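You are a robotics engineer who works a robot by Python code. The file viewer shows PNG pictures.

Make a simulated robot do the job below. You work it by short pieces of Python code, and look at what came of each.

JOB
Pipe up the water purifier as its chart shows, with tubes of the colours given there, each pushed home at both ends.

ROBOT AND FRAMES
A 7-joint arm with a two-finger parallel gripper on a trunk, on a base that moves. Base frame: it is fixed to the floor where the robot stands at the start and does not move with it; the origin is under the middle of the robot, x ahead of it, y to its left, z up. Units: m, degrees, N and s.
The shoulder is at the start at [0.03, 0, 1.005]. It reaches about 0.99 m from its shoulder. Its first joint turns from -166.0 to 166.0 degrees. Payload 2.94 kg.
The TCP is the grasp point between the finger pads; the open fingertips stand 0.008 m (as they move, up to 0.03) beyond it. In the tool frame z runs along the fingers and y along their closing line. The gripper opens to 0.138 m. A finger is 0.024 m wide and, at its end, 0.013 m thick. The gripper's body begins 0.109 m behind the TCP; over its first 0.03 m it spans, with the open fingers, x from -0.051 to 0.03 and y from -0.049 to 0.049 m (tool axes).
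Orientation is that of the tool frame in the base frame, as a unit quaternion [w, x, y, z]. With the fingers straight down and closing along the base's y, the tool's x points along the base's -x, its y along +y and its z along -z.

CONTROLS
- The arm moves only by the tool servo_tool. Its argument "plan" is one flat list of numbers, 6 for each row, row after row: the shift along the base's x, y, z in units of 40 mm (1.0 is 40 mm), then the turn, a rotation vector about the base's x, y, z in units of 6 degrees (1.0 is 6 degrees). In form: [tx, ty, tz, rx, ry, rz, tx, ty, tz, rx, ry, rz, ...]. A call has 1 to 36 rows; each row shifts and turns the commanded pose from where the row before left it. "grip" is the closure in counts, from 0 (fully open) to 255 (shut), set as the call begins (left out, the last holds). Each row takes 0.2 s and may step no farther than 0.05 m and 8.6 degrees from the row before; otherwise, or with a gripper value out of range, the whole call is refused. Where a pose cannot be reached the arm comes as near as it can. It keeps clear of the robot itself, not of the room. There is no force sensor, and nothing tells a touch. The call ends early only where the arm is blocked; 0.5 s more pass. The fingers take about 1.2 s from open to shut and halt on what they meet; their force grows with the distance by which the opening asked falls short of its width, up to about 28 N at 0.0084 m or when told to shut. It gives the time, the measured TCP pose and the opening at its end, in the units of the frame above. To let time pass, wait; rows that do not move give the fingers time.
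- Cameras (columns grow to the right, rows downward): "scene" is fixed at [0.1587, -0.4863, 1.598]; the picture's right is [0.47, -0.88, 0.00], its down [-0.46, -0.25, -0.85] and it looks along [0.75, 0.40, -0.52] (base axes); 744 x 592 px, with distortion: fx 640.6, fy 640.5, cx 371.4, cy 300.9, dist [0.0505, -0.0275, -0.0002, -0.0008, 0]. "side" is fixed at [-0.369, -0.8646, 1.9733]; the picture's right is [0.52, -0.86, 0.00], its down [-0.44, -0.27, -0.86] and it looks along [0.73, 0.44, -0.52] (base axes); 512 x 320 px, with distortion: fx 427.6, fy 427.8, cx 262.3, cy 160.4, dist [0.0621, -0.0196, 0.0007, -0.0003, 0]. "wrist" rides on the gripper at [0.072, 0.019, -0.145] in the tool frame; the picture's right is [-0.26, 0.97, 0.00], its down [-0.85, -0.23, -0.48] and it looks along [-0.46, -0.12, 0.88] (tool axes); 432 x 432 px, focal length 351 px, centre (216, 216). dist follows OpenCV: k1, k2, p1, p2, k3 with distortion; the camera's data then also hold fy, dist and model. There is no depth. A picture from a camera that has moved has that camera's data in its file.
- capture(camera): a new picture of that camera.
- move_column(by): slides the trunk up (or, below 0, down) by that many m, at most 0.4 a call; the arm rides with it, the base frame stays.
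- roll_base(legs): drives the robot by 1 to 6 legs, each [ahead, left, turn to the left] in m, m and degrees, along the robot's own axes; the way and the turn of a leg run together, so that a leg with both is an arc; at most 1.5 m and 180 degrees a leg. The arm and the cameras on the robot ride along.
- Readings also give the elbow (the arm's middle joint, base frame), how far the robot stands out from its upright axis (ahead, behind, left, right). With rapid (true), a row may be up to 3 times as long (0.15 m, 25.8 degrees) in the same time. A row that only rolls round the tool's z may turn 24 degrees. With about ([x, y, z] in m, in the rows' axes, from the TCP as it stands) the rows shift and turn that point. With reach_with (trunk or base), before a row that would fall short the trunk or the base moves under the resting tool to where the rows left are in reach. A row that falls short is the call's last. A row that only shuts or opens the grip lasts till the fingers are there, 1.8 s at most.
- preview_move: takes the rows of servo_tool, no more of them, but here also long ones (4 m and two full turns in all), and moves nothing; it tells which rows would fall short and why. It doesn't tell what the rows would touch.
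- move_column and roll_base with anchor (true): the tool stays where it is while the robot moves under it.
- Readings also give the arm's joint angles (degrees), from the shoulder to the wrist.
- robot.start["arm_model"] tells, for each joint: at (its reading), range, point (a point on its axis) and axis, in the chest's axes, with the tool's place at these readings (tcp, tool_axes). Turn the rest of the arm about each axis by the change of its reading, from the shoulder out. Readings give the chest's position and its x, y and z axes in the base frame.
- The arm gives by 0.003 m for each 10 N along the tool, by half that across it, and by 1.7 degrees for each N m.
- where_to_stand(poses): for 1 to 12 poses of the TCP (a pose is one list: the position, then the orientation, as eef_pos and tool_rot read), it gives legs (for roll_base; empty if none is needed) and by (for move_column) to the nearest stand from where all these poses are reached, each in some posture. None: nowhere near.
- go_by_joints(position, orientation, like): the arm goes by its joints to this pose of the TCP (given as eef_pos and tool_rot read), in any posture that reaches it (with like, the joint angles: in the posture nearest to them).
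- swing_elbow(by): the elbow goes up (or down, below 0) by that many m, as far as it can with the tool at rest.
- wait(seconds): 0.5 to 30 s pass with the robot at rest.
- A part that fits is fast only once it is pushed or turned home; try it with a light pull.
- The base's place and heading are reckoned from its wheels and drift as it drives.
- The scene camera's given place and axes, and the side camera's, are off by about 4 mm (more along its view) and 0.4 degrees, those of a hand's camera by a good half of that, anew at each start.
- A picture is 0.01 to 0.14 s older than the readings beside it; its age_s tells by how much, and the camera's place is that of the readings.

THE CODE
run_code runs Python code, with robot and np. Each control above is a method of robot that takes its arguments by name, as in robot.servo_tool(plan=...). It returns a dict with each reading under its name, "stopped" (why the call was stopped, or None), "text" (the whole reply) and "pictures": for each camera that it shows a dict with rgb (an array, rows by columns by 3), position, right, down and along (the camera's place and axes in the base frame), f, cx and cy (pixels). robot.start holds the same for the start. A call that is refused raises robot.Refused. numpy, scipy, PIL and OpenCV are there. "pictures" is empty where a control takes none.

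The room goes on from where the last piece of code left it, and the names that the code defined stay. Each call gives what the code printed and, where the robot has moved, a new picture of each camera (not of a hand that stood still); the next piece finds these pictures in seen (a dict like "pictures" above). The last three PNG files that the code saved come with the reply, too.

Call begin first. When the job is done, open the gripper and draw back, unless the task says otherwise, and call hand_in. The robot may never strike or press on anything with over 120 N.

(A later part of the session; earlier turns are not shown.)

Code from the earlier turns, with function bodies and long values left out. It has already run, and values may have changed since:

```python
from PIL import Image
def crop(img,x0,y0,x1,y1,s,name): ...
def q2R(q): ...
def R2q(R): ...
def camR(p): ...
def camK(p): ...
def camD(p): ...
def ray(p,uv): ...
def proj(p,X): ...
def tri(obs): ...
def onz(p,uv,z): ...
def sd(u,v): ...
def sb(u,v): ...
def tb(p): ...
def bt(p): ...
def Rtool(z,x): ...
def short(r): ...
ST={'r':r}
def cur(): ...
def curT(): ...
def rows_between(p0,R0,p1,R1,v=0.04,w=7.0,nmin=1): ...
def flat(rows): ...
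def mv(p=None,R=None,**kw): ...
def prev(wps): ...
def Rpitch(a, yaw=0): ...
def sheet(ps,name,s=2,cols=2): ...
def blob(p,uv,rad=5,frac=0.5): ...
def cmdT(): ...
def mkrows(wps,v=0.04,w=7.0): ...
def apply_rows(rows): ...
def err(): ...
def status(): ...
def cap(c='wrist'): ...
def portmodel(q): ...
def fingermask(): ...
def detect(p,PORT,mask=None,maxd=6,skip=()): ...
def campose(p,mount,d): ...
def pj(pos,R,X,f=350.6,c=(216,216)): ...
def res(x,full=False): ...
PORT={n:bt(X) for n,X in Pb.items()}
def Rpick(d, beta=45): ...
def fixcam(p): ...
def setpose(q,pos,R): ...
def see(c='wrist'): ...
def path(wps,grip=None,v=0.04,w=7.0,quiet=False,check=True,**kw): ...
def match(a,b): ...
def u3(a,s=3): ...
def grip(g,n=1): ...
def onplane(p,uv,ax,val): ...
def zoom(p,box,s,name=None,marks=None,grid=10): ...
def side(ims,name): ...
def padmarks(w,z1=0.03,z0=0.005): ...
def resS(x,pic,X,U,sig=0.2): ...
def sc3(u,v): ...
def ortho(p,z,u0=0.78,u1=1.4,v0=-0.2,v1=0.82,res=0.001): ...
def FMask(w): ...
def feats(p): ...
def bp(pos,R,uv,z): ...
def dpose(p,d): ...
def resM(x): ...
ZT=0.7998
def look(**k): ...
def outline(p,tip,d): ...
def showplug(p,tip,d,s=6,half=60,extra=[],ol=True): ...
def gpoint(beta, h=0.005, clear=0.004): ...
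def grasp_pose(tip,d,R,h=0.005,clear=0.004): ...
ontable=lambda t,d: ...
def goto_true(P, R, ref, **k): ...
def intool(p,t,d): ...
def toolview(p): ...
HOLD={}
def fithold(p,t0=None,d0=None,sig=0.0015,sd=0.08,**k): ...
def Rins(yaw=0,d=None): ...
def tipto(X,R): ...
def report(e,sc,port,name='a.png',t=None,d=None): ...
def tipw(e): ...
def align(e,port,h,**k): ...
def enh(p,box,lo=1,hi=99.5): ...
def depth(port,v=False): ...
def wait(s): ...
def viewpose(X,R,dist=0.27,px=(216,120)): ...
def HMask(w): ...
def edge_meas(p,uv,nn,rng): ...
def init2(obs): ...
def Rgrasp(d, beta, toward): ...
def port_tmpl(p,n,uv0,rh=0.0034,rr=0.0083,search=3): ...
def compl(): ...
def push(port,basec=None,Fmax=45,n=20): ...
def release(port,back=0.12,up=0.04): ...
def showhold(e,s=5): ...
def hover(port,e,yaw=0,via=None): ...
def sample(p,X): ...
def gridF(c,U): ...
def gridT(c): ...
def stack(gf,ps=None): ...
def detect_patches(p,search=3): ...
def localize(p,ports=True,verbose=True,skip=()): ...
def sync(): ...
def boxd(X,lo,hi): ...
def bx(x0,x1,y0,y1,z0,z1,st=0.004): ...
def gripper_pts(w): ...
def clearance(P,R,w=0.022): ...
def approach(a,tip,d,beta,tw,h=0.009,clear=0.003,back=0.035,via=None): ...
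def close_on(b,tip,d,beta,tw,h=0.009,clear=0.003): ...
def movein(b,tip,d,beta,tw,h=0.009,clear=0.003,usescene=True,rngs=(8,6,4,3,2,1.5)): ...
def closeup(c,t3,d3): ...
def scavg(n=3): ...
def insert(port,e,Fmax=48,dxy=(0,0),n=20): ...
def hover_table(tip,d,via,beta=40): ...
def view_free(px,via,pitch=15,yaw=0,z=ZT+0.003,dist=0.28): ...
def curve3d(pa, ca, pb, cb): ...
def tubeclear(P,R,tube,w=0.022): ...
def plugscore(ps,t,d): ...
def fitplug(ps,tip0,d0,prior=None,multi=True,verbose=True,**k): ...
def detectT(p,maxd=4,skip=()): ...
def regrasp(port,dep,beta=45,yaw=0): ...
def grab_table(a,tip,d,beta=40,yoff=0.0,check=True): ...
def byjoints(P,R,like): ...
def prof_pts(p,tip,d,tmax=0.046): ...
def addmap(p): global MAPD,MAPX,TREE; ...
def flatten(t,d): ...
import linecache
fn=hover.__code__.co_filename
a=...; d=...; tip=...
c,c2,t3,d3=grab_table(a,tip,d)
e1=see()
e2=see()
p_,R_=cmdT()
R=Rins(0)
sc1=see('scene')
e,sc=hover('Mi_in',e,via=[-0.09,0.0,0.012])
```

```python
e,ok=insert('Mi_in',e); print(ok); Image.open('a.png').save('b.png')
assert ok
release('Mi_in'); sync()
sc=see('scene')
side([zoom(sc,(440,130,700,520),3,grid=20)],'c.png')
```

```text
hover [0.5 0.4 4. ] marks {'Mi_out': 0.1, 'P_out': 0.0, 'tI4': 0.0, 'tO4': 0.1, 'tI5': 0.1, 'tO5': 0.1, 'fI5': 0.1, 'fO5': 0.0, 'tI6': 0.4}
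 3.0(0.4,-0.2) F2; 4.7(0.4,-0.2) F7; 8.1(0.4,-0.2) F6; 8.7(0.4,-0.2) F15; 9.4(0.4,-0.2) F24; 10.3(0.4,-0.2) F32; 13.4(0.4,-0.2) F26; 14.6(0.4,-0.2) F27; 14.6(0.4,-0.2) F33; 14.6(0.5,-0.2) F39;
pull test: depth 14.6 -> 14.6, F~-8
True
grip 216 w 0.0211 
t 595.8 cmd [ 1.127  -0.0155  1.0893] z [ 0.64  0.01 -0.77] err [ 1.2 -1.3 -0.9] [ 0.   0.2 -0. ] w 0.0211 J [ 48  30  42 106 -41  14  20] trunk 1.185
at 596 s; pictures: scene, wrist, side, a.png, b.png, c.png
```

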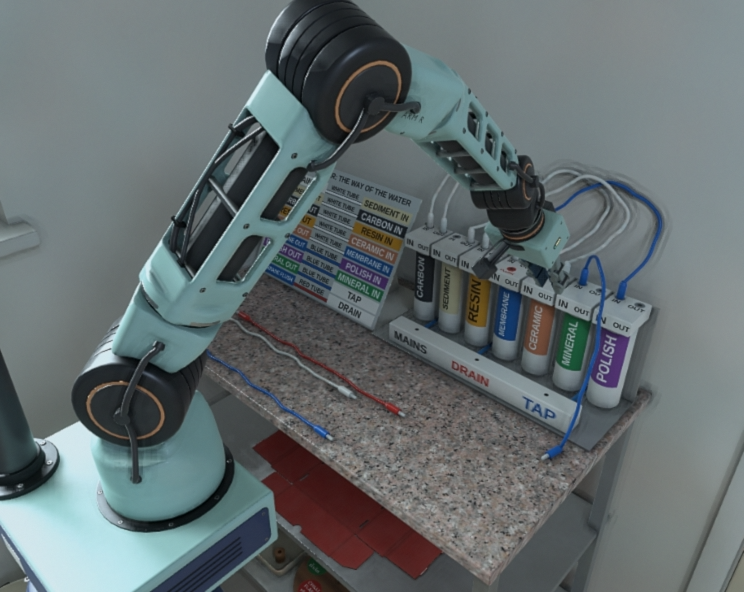

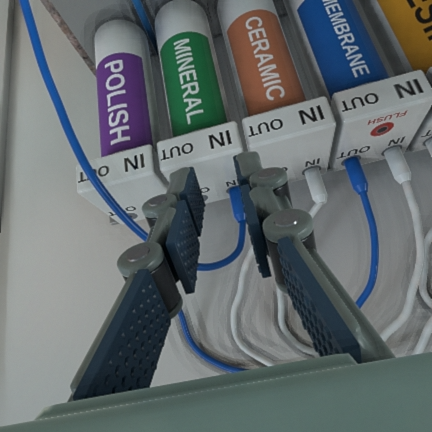

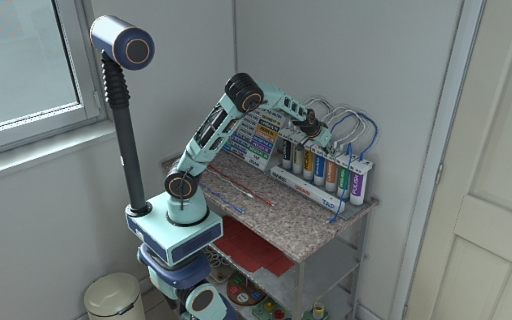

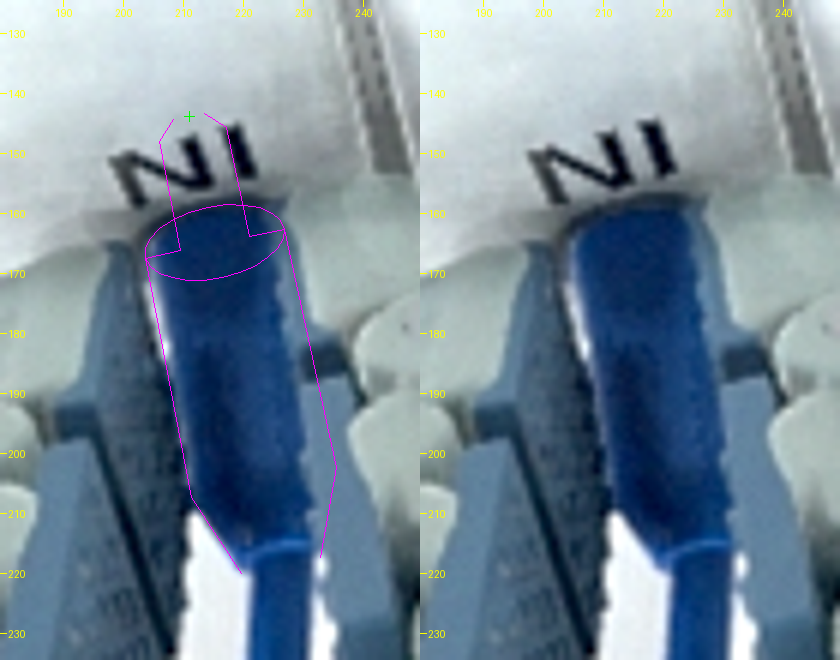

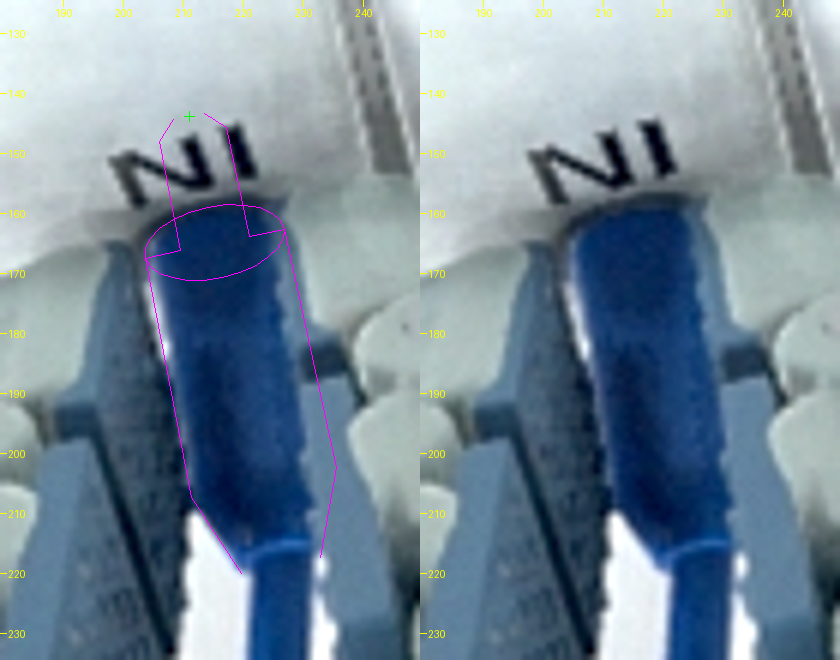

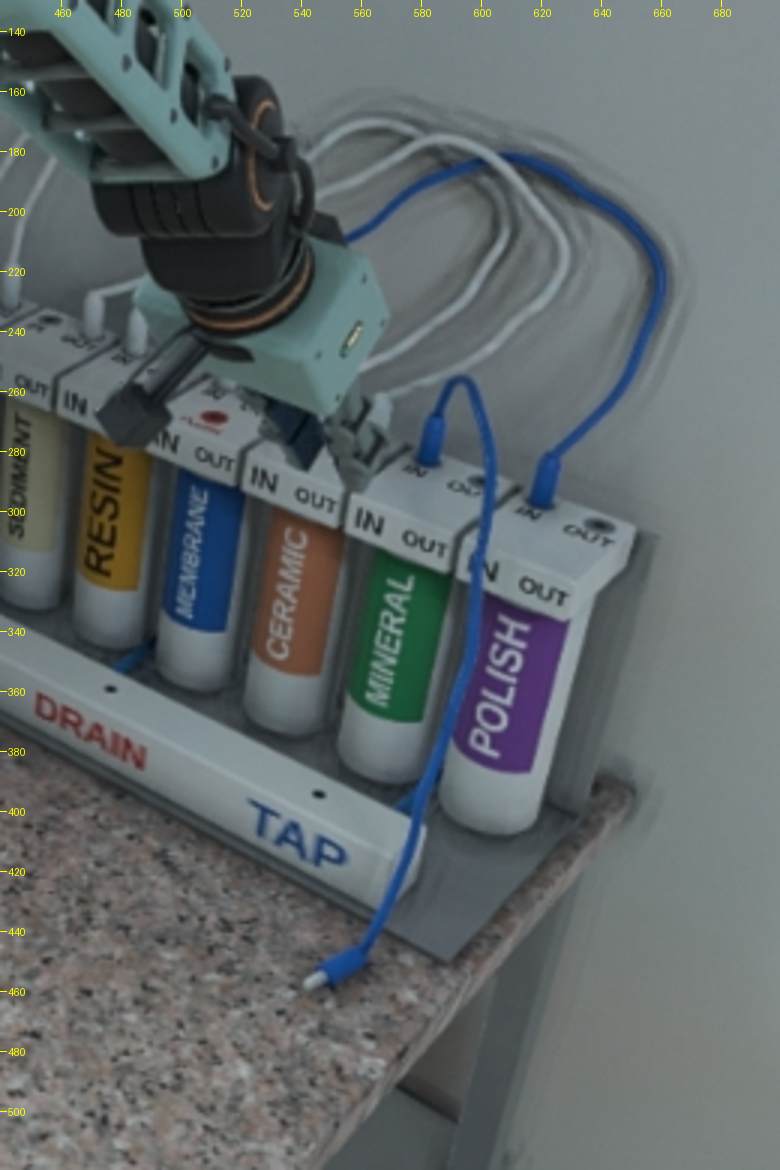

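```python
mv([1.03,0.0,1.10],Rpitch(25,0),v=0.025)
byjoints([1.0,-0.02,1.10],Rpitch(18,0),[10,15,0,110,0,45,0])
a,sc=view_free((541.5,458.3),[],z=ZT+0.0065)
```

```text
t 597.3 cmd [ 1.03 -0.    1.1 ] z [ 0.42  0.   -0.91] err [ 0.8 -1.1  0.2] [-0.1 -0.2  0.2] w 0.0211 J [ 62  24  58 112 -30  32  12] trunk 1.188 
t 599.2 cmd [ 0.9997 -0.0198  1.1004] z [ 0.31 -0.   -0.95] err [0. 0. 0.] [0. 0. 0.] w 0.0211 J [ 29  15  15 110   1  38 -16] trunk 1.188 
[ 1.044  -0.1008  0.8063]
t 600.9 cmd [ 1.033  -0.0928  0.9486] z [ 0.26 -0.   -0.97] err [ 0.8 -0.5 -1.2] [ 0.4 -0.2  0.3] w 0.0211 J [ 31  38  10 102   0  27 -24] trunk 1.188 
loc: granite 242 241 marks 0 maxres 0 corr [ 0.3  0.3 -0.4] [ 0.01  0.04 -0.05] tool-cmd [ 0.1 -0.1 -0.4] [-0.02  0.06 -0.04]
at 601 s; pictures: scene, wrist, side, a.png
```

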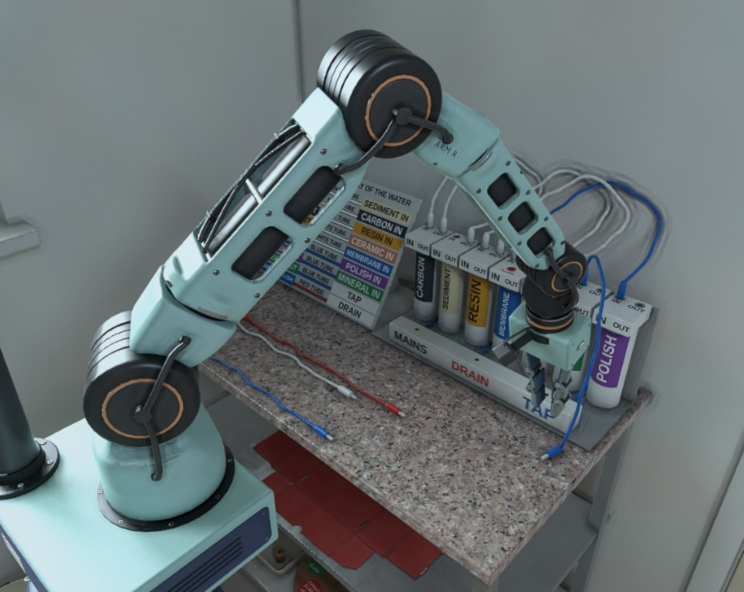

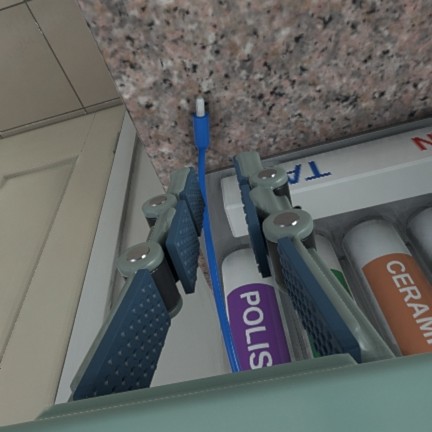

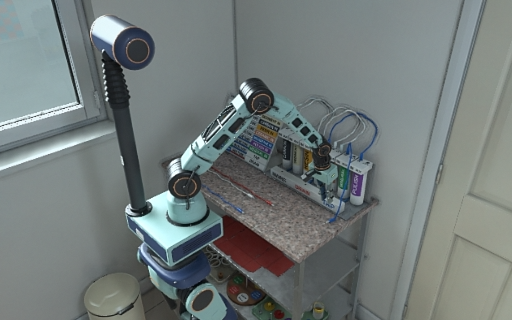

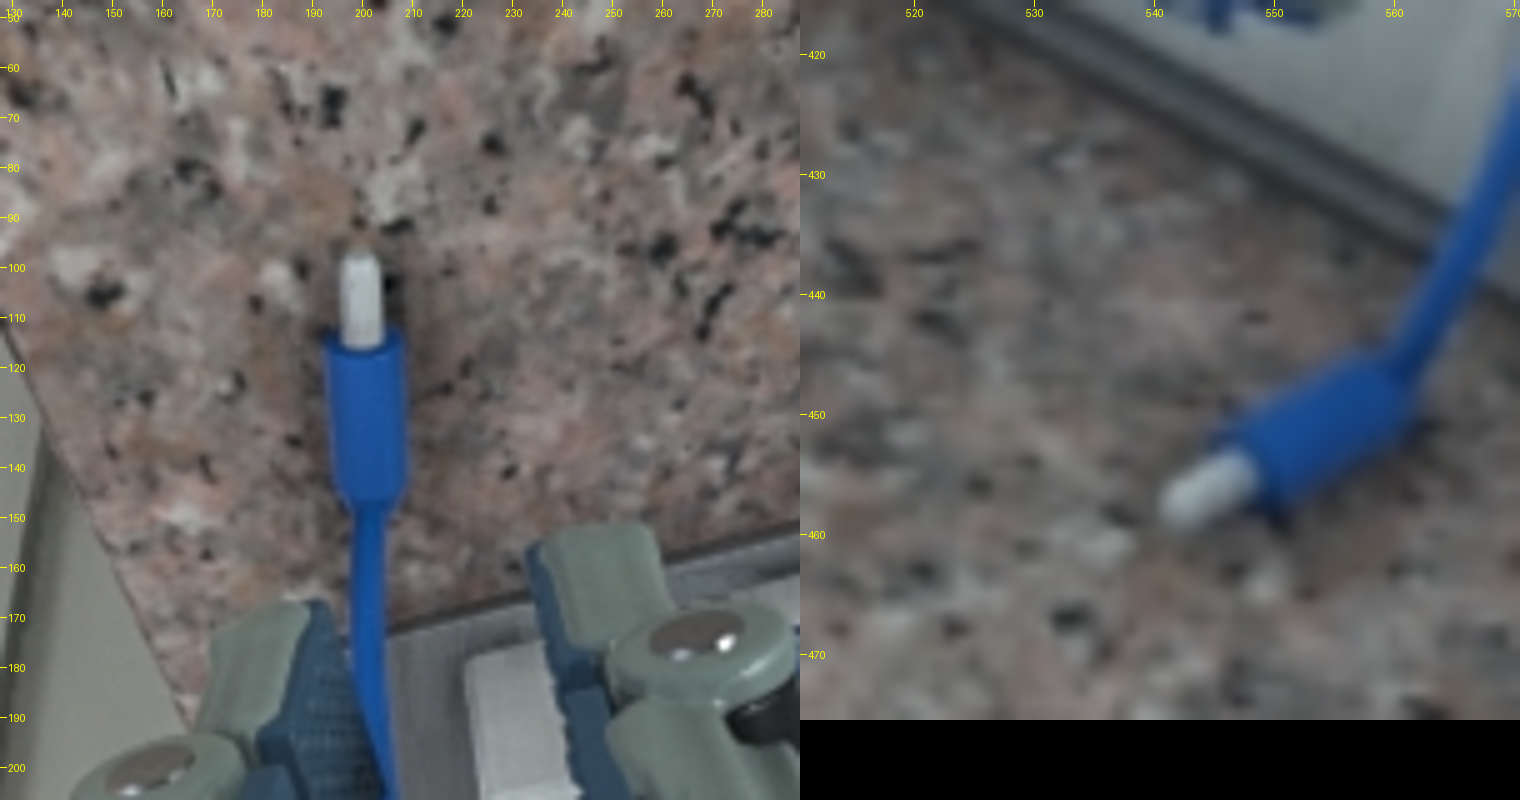

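```python
tip,d=init2([(a,(199.6,98),(201.2,148)),(sc,(541.8,458),(560.5,447))])
tip,d=fitplug([a,sc],tip,d)
for beta in (76,80,84):
    R=Rgrasp(d,beta,[0,0,-1]); P,g,dt=grasp_pose(tip,d,R,h=0.0058,clear=0.002); print(beta,R[:,2].round(2),clearance(P,R))
gp=dict(beta=84,tw=[0,0,-1],h=0.0056,clear=0.002)
b,tip2,d2=approach(a,*flatten(tip,d),back=0.025,**gp); Image.open('a.png').save('b.png')
c,t3,d3=movein(b,*flatten(tip2,d2),**gp)
```

```text
init [ 1.0452 -0.1004  0.8057] [-0.97  0.25 -0.06] [array([-0.2,  0.4]), array([-0.2,  0.1])]
plug tip [ 1.0438 -0.1001  0.8064] d [-0.973  0.232  0.005] score 81/120
76 [-0.24  0.06 -0.97] {'finger': ('table', 0.7), 'knuckle': ('bar', 17.9), 'body': ('heads', 9.4), 'cam': ('heads', 124.0)}
80 [-0.17  0.04 -0.98] {'finger': ('table', 0.7), 'knuckle': ('bar', 21.7), 'body': ('heads', 22.7), 'cam': ('heads', 138.4)}
84 [-0.11  0.03 -0.99] {'finger': ('table', 0.7), 'knuckle': ('bar', 25.5), 'body': ('heads', 36.6), 'cam': ('bar', 142.1)}
{'finger': ('table', 0.9), 'knuckle': ('bar', 25.9), 'body': ('heads', 37.6), 'cam': ('bar', 142.6)}
t 602.5 cmd [ 1.0766 -0.1078  0.856 ] z [-0.1   0.02 -0.99] err [-0.7 -0.8  0.4] [-0.2  0.7 -0.1] w 0.0211 J [19 65  0 62 -1 60 -5] trunk 1.188 
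loc: granite 164 157 marks 1 maxres 0.0 corr [ 0.7 -0.2  0.3] [ 0.07 -0.01 -0.01] tool-cmd [ 0.6 -0.   1.3] [-0.25  0.49 -0.05]
plug tip [ 1.0446 -0.1004  0.8068] d [-0.973  0.227  0.034] score 81/120
in tool (array([ 0.0275, -0.    ,  0.0539]), array([ 0.997 , -0.0057,  0.0771])) moved mm [ 0.8 -0.3  0.5]
{'finger': ('table', 0.9), 'knuckle': ('bar', 25.2), 'body': ('heads', 36.6), 'cam': ('bar', 142.2)}
t 603.8 cmd [ 1.0745 -0.1069  0.8295] z [-0.09  0.03 -1.  ] err [ 1.1 -1.   0.7] [-0.1  0.5 -0.4] w 0.0211 J [20 67  0 62 -1 57 -6] trunk 1.188 
loc: granite 149 144 marks 0 maxres 0 corr [0.3 0.7 0.7] [-0.02  0.01 -0.02] tool-cmd [ 1.7 -0.5  1.4] [-0.19  0.48 -0.28]
plug tip [ 1.0446 -0.1004  0.8064] d [-0.974  0.225  0.023] score 77/120
in tool [ 0.0297 -0.0006  0.0277] [ 0.997 -0.006  0.082] planned [0.0284 0.     0.0276] [0.995 0.    0.105] moved mm [-0.1  0.   0.1]
at 604 s; pictures: scene, wrist, side, b.png, a.png
```

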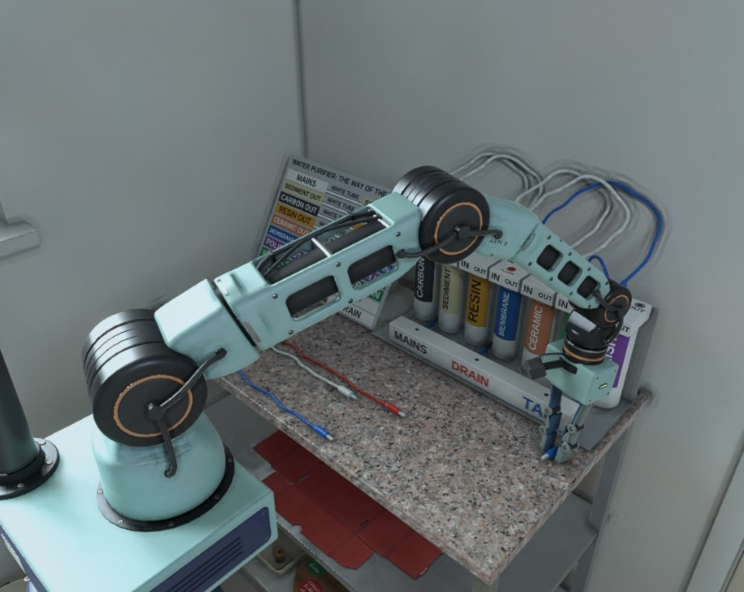

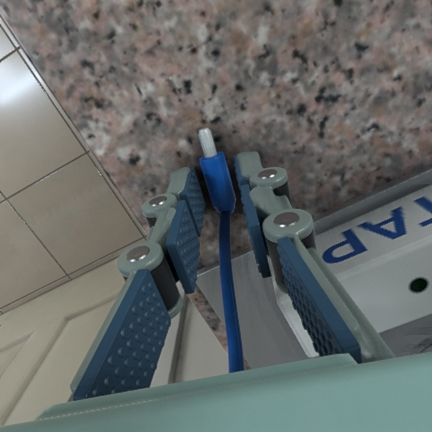

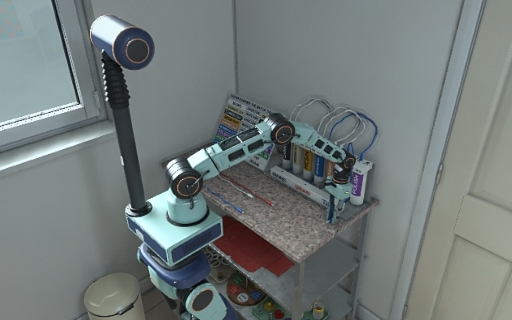

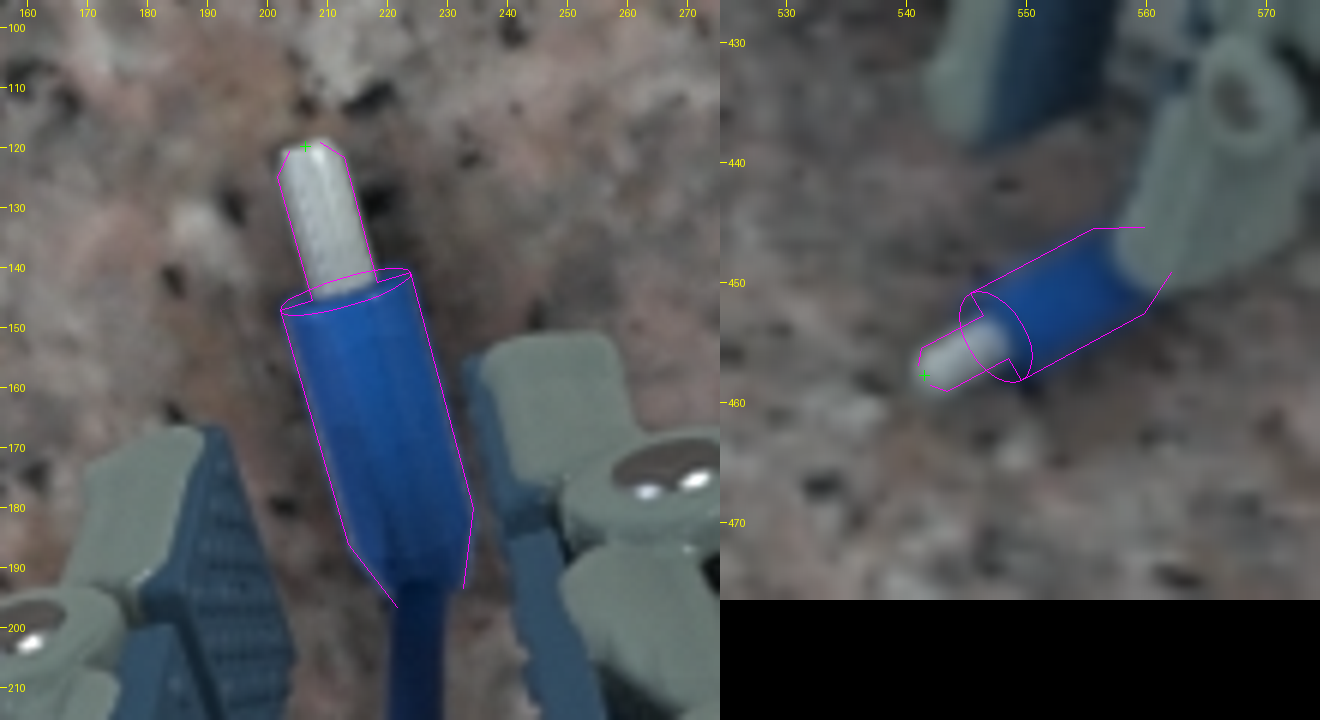

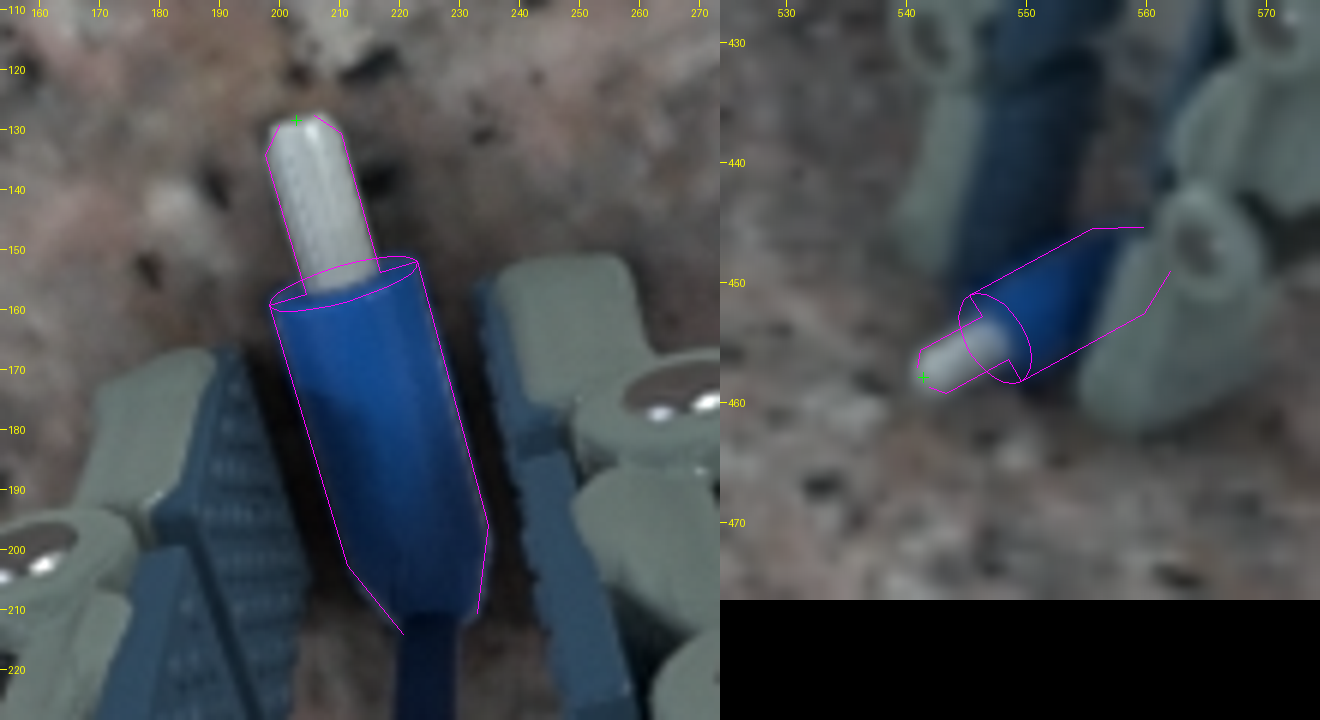

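```python
tt,dd=intool(c,*flatten(t3,d3)); print(tt,dd)
c2=closeup(c,t3,d3)
HOLD['t']=np.array([tt[0],-0.0006,tt[2]]); dd=np.array([dd[0],0,(dd[2]+HOLD['d'][2])/2]); HOLD['d']=dd/np.linalg.norm(dd); print(HOLD['t'],HOLD['d'])
sync(); p_,R_=cmdT()
V=PORT['P_out'][1]
R=Rins(0)
path([(p_+[-0.006,0,0.02],None,0.007),(p_+[-0.02,0,0.06],None,0.02),(tipto([1.09,V,0.98],R),R,0.02),(tipto([1.15,V,1.045],R),R,0.02)],w=5)
e=look(); sc=see('scene')
side([showhold(c2),showhold(e),zoom(sc,(480,130,740,400),2,grid=20)],'a.png')
```

```text
[ 0.0297 -0.0006  0.0278] [ 0.9945 -0.0064  0.1046]
grip 255 w 0.0125 
plug tip [ 1.0443 -0.1002  0.8069] d [-0.975  0.218  0.035] score 29/60
[ 0.0297 -0.0005  0.0279] [ 0.9981 -0.0136  0.0601]
[ 0.0297 -0.0006  0.0278] [0.9966 0.     0.0825]
t 611.3 cmd [ 1.1247 -0.1207  1.0768] z [ 1.    0.   -0.08] err [-1.3  2.9  1.4] [-0.3  0.5  0.1] w 0.0125 J [ 76  62  53 118 -36 -46 -29] trunk 1.186 
loc: granite 0 0 marks 2 maxres 0.1 corr [ 0.4 -0.7 -0.4] [-0.03  0.03 -0.04] tool-cmd [-1.5  1.7  0.6] [-0.31  0.42  0.05]
at 611 s; pictures: scene, wrist, side, b.png, a.png
```

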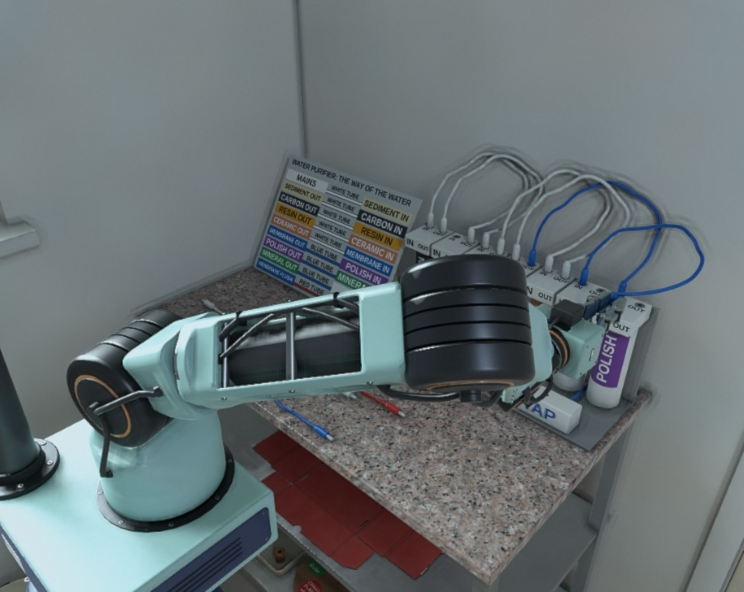

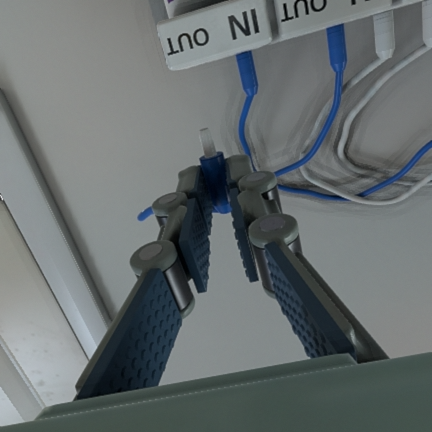

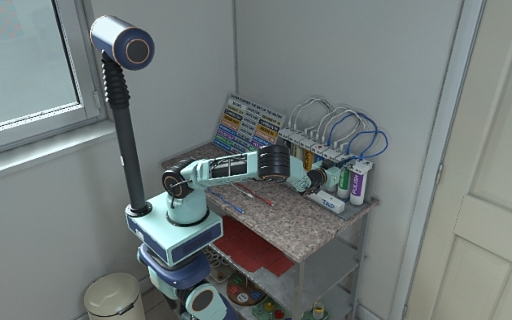

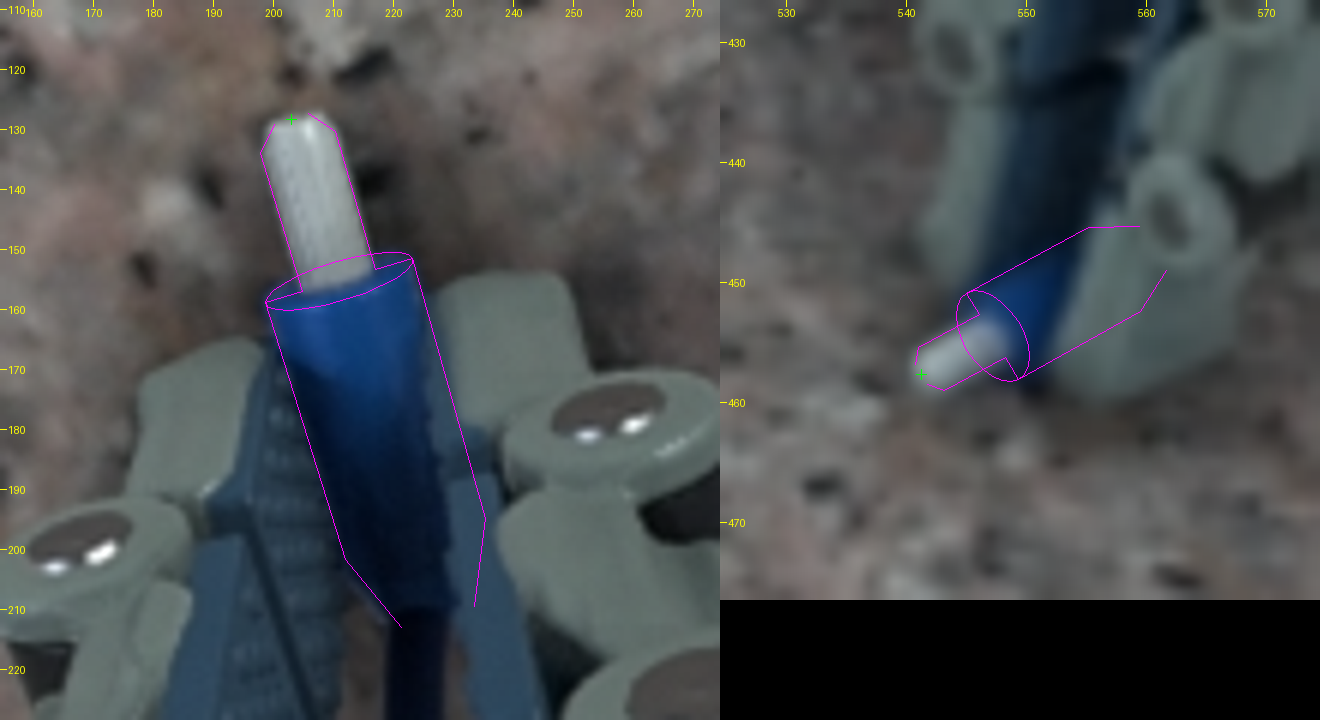

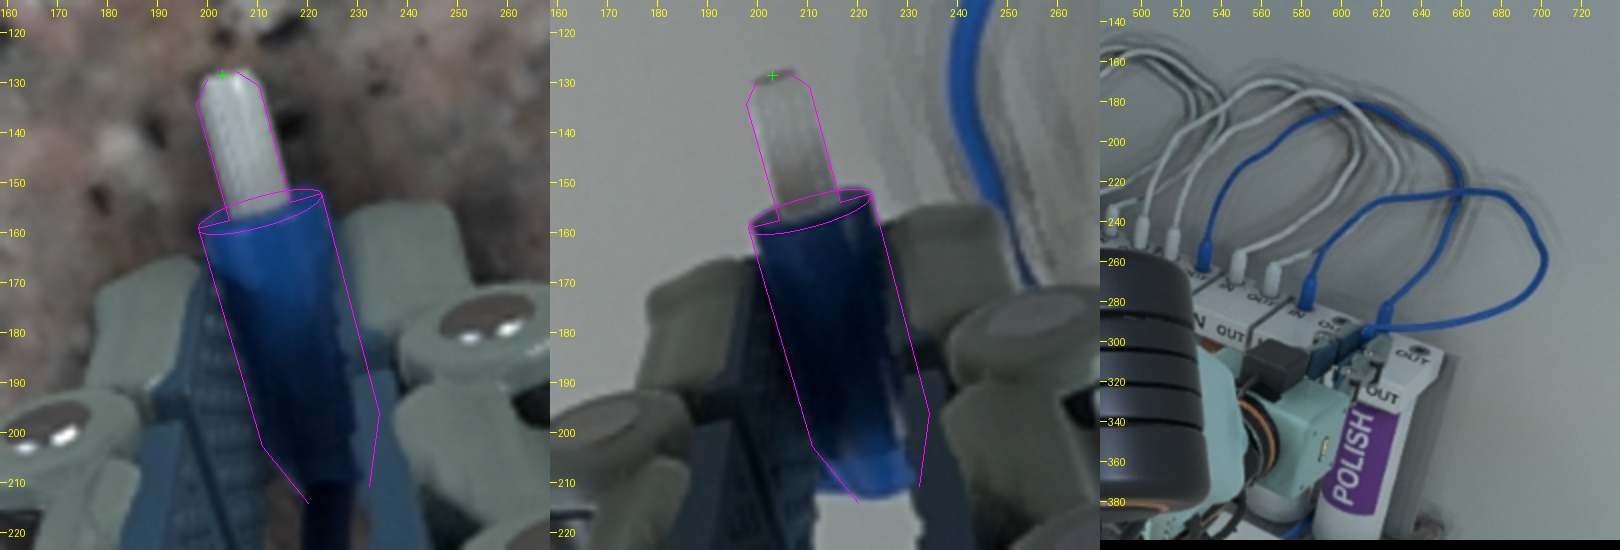

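```python
r=robot.swing_elbow(by=0.12); ST['r']=r; sync(); status()
e=look()
e,sc=hover('P_out',e,via=[-0.05,0,0.025])
```

```text
t 613.0 cmd [ 1.123  -0.1201  1.0777] z [ 1.    0.   -0.09] err [0. 0. 0.] [0. 0. 0.] w 0.0125 J [ 37  44   6 118 -35 -68   6] trunk 1.186 
loc: granite 0 0 marks 2 maxres 0.0 corr [ 0.   0.2 -0.8] [-0.    0.04  0.02] tool-cmd [ 0.5  0.5 -0.9] [-0.01  0.02 -0.02]
t 615.4 cmd [ 1.2439 -0.1212  1.0597] z [ 1.    0.   -0.08] err [ 1.4 -0.3  0. ] [0.  0.  0.1] w 0.0125 J [ 31  55   8  95 -32 -55   9] trunk 1.186 
loc: granite 0 0 marks 2 maxres 0.0 corr [-0.1  0.  -0.1] [0.04 0.   0.  ] tool-cmd [ 0.7  0.2 -0.6] [ 0.15 -0.03  0.11]
tip-port mm [ 0.3 -0.2 12.4] d [ 0.001  0.003 -1.   ]
at 615 s; pictures: scene, wrist, side, a.png
```

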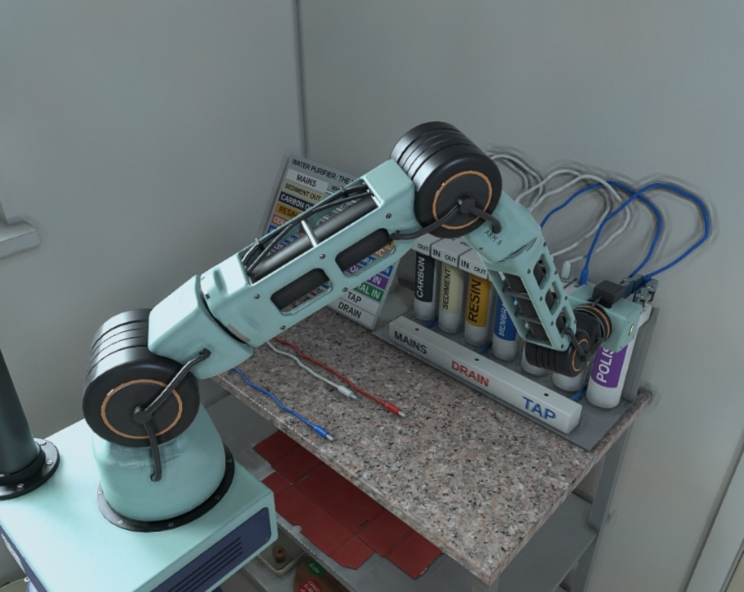

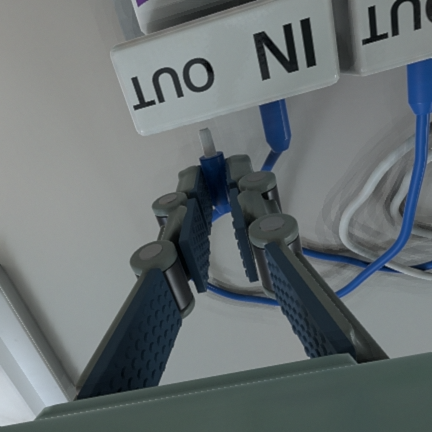

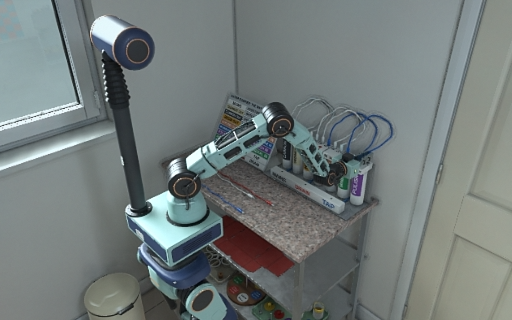

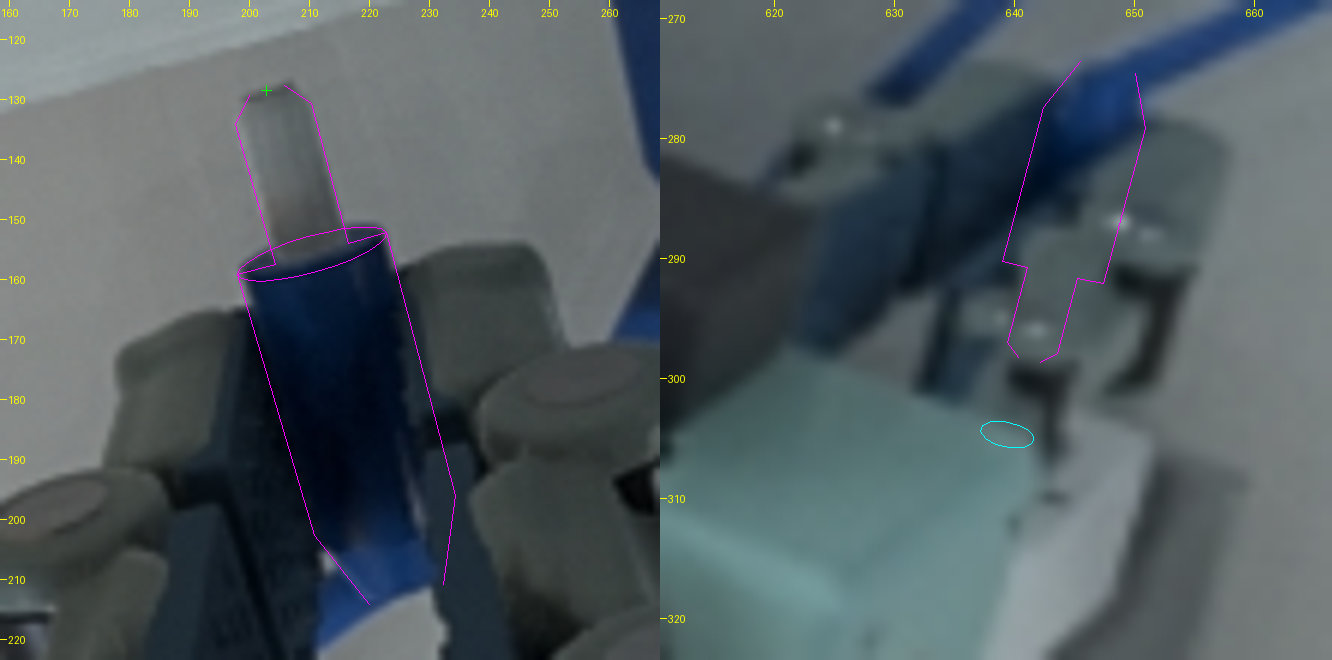

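```python
e,ok=insert('P_out',e,Fmax=26)
print(ok,(tipw(e)-PORT['P_out'])*1000)
```

```text
hover [-0.1  0.2  3.2] marks {'fI6': 0.0, 'fO6': 0.0}
 3.2(-0.8,0.0) F2; 4.4(-1.2,-0.1) F13; 6.9(-0.3,0.1) F11; 7.4(-0.6,0.0) F23; 7.6(-0.6,0.0) F24; 7.6(-0.6,0.0) F24; 7.6(-0.6,0.0) F24;stall

False [-0.2864  0.1669 -7.7067]
at 622 s; pictures: scene, wrist, side, a.png
```

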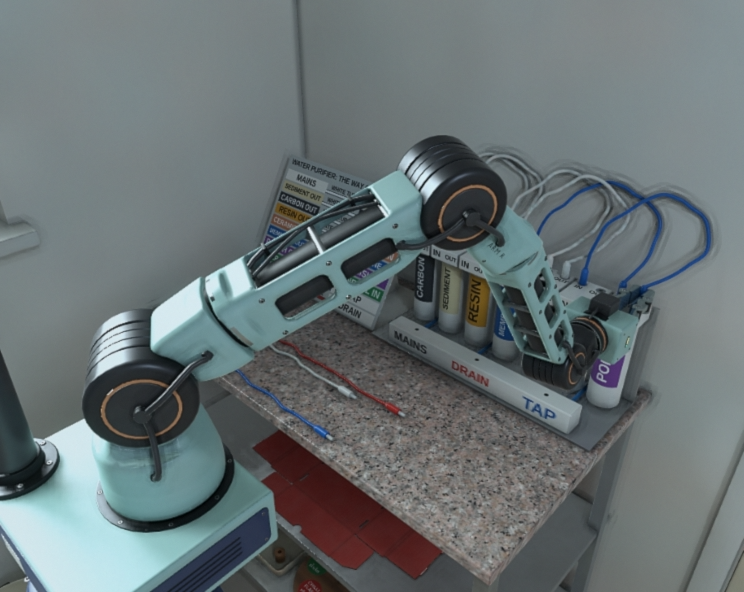

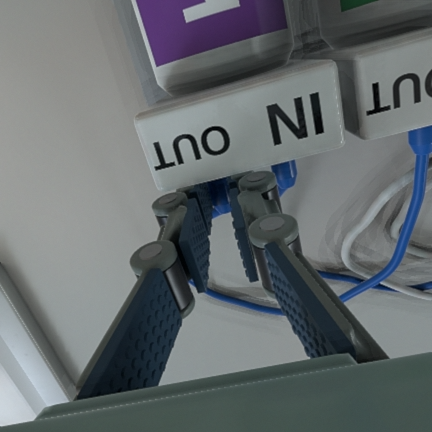

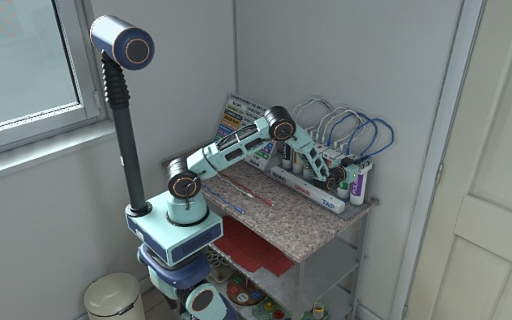

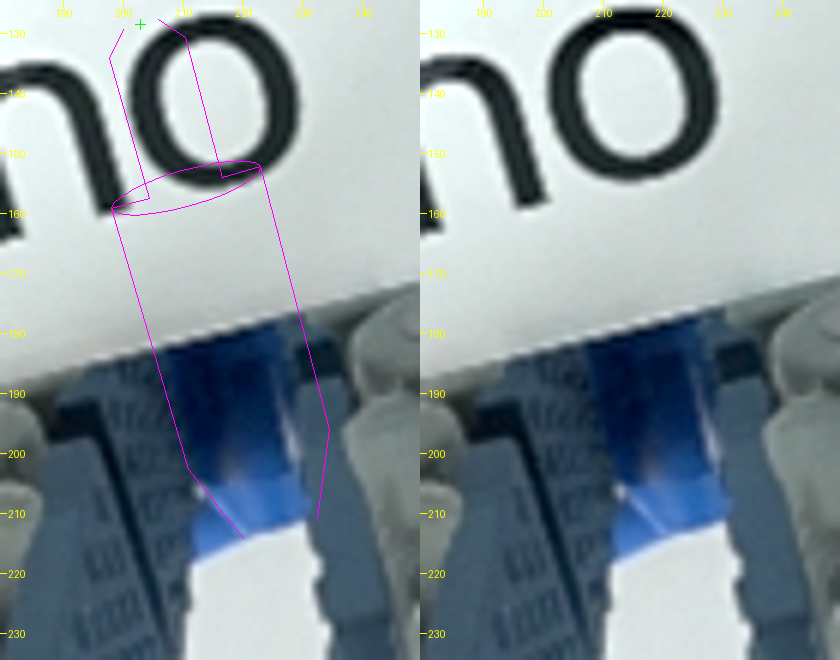

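```python
regrasp('P_out',0.0083)
e,ok=push('P_out',None,Fmax=48); print(ok)
```

```text
grip 216 w 0.0216 
t 626.6 cmd [ 1.248  -0.1213  1.0534] z [ 0.71 -0.   -0.7 ] err [1.2 0.8 0.4] [0.  0.1 0. ] w 0.0216 J [ 54  62  60  76 -69  27  20] trunk 1.187 
loc: granite 0 0 marks 5 maxres 0.3 corr [ 0.4 -0.6 -0.2] [-0.04  0.05 -0.03] tool-cmd [ 1.4  0.3 -0.1] [-0.02  0.15 -0.09]
plug tip [ 1.2697 -0.1213  1.0066] d [-0.005 -0.041 -0.999] score 18/60
standing plug [ 0.   0.1 -8.3]
grip 255 w 0.0125 
 8.3(-0.0,0.0) F0; 8.4(0.2,0.0) F12; 8.7(0.1,0.0) F23; 9.5(0.0,0.0) F32; 10.1(0.1,0.1) F36; 13.1(0.1,0.1) F30; 13.9(0.2,0.1) F33; 13.9(0.2,0.1) F39;
pull test: depth 13.9 -> 12.7, F~-3
True
at 637 s; pictures: scene, wrist, side, b.png, a.png
```

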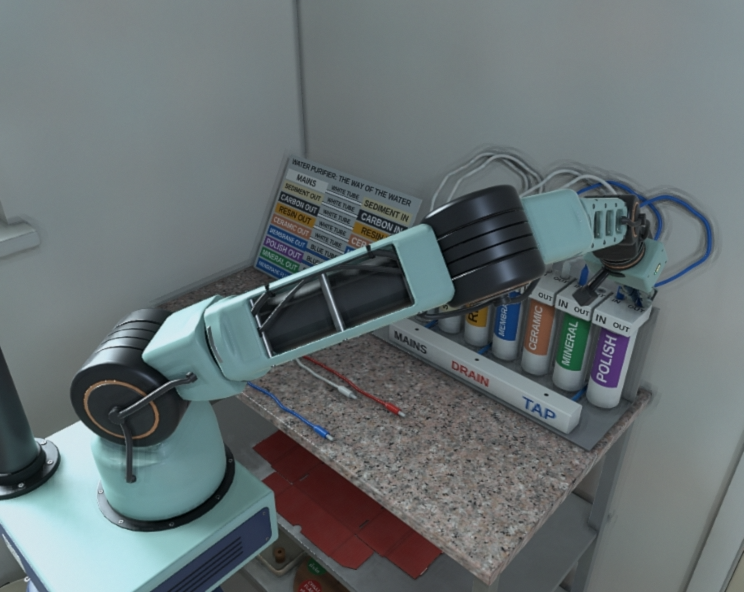

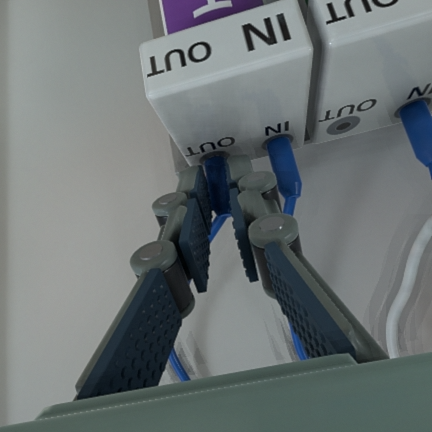

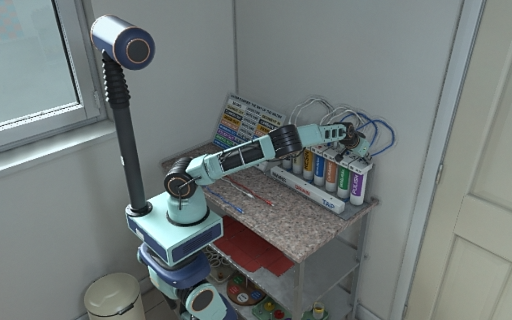

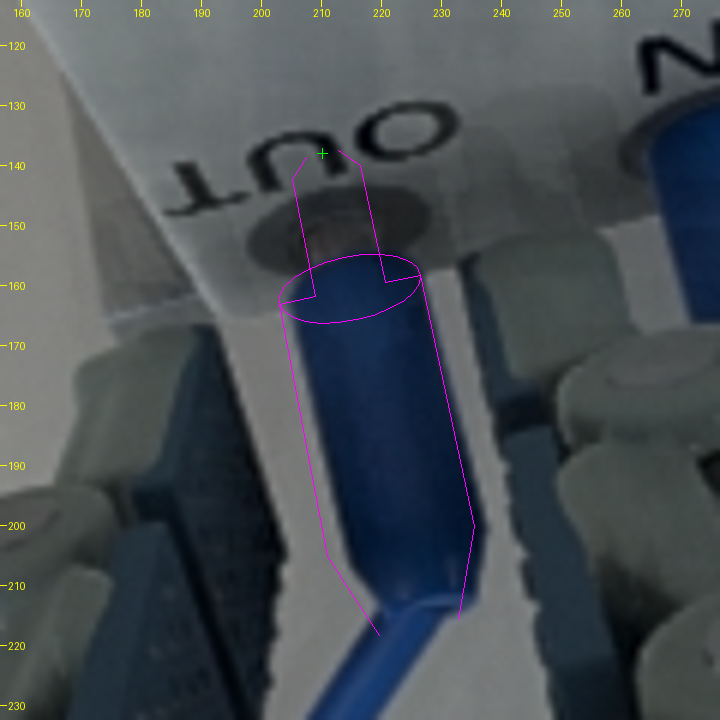

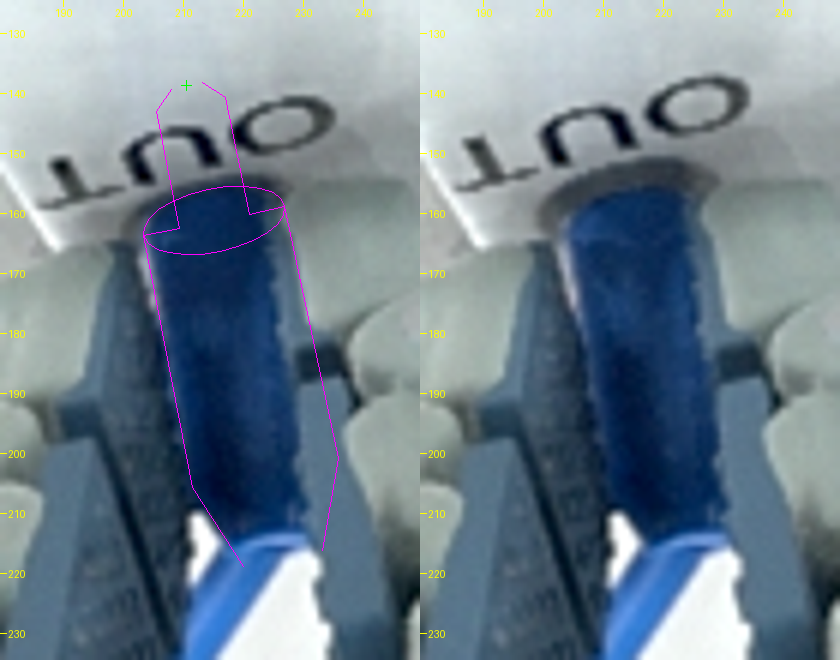

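```python
e,ok=push('P_out',None,Fmax=50); print(ok)
```

```text
 12.4(0.1,0.2) F0; 12.3(0.1,0.2) F13; 12.3(0.2,0.2) F25; 12.3(0.2,0.2) F32; 12.2(0.3,0.2) F38; 12.3(0.2,0.2) F44; 12.4(0.3,0.3) F50; 12.4(0.3,0.3) F50;stall

False
at 645 s; pictures: scene, wrist, side, a.png
```

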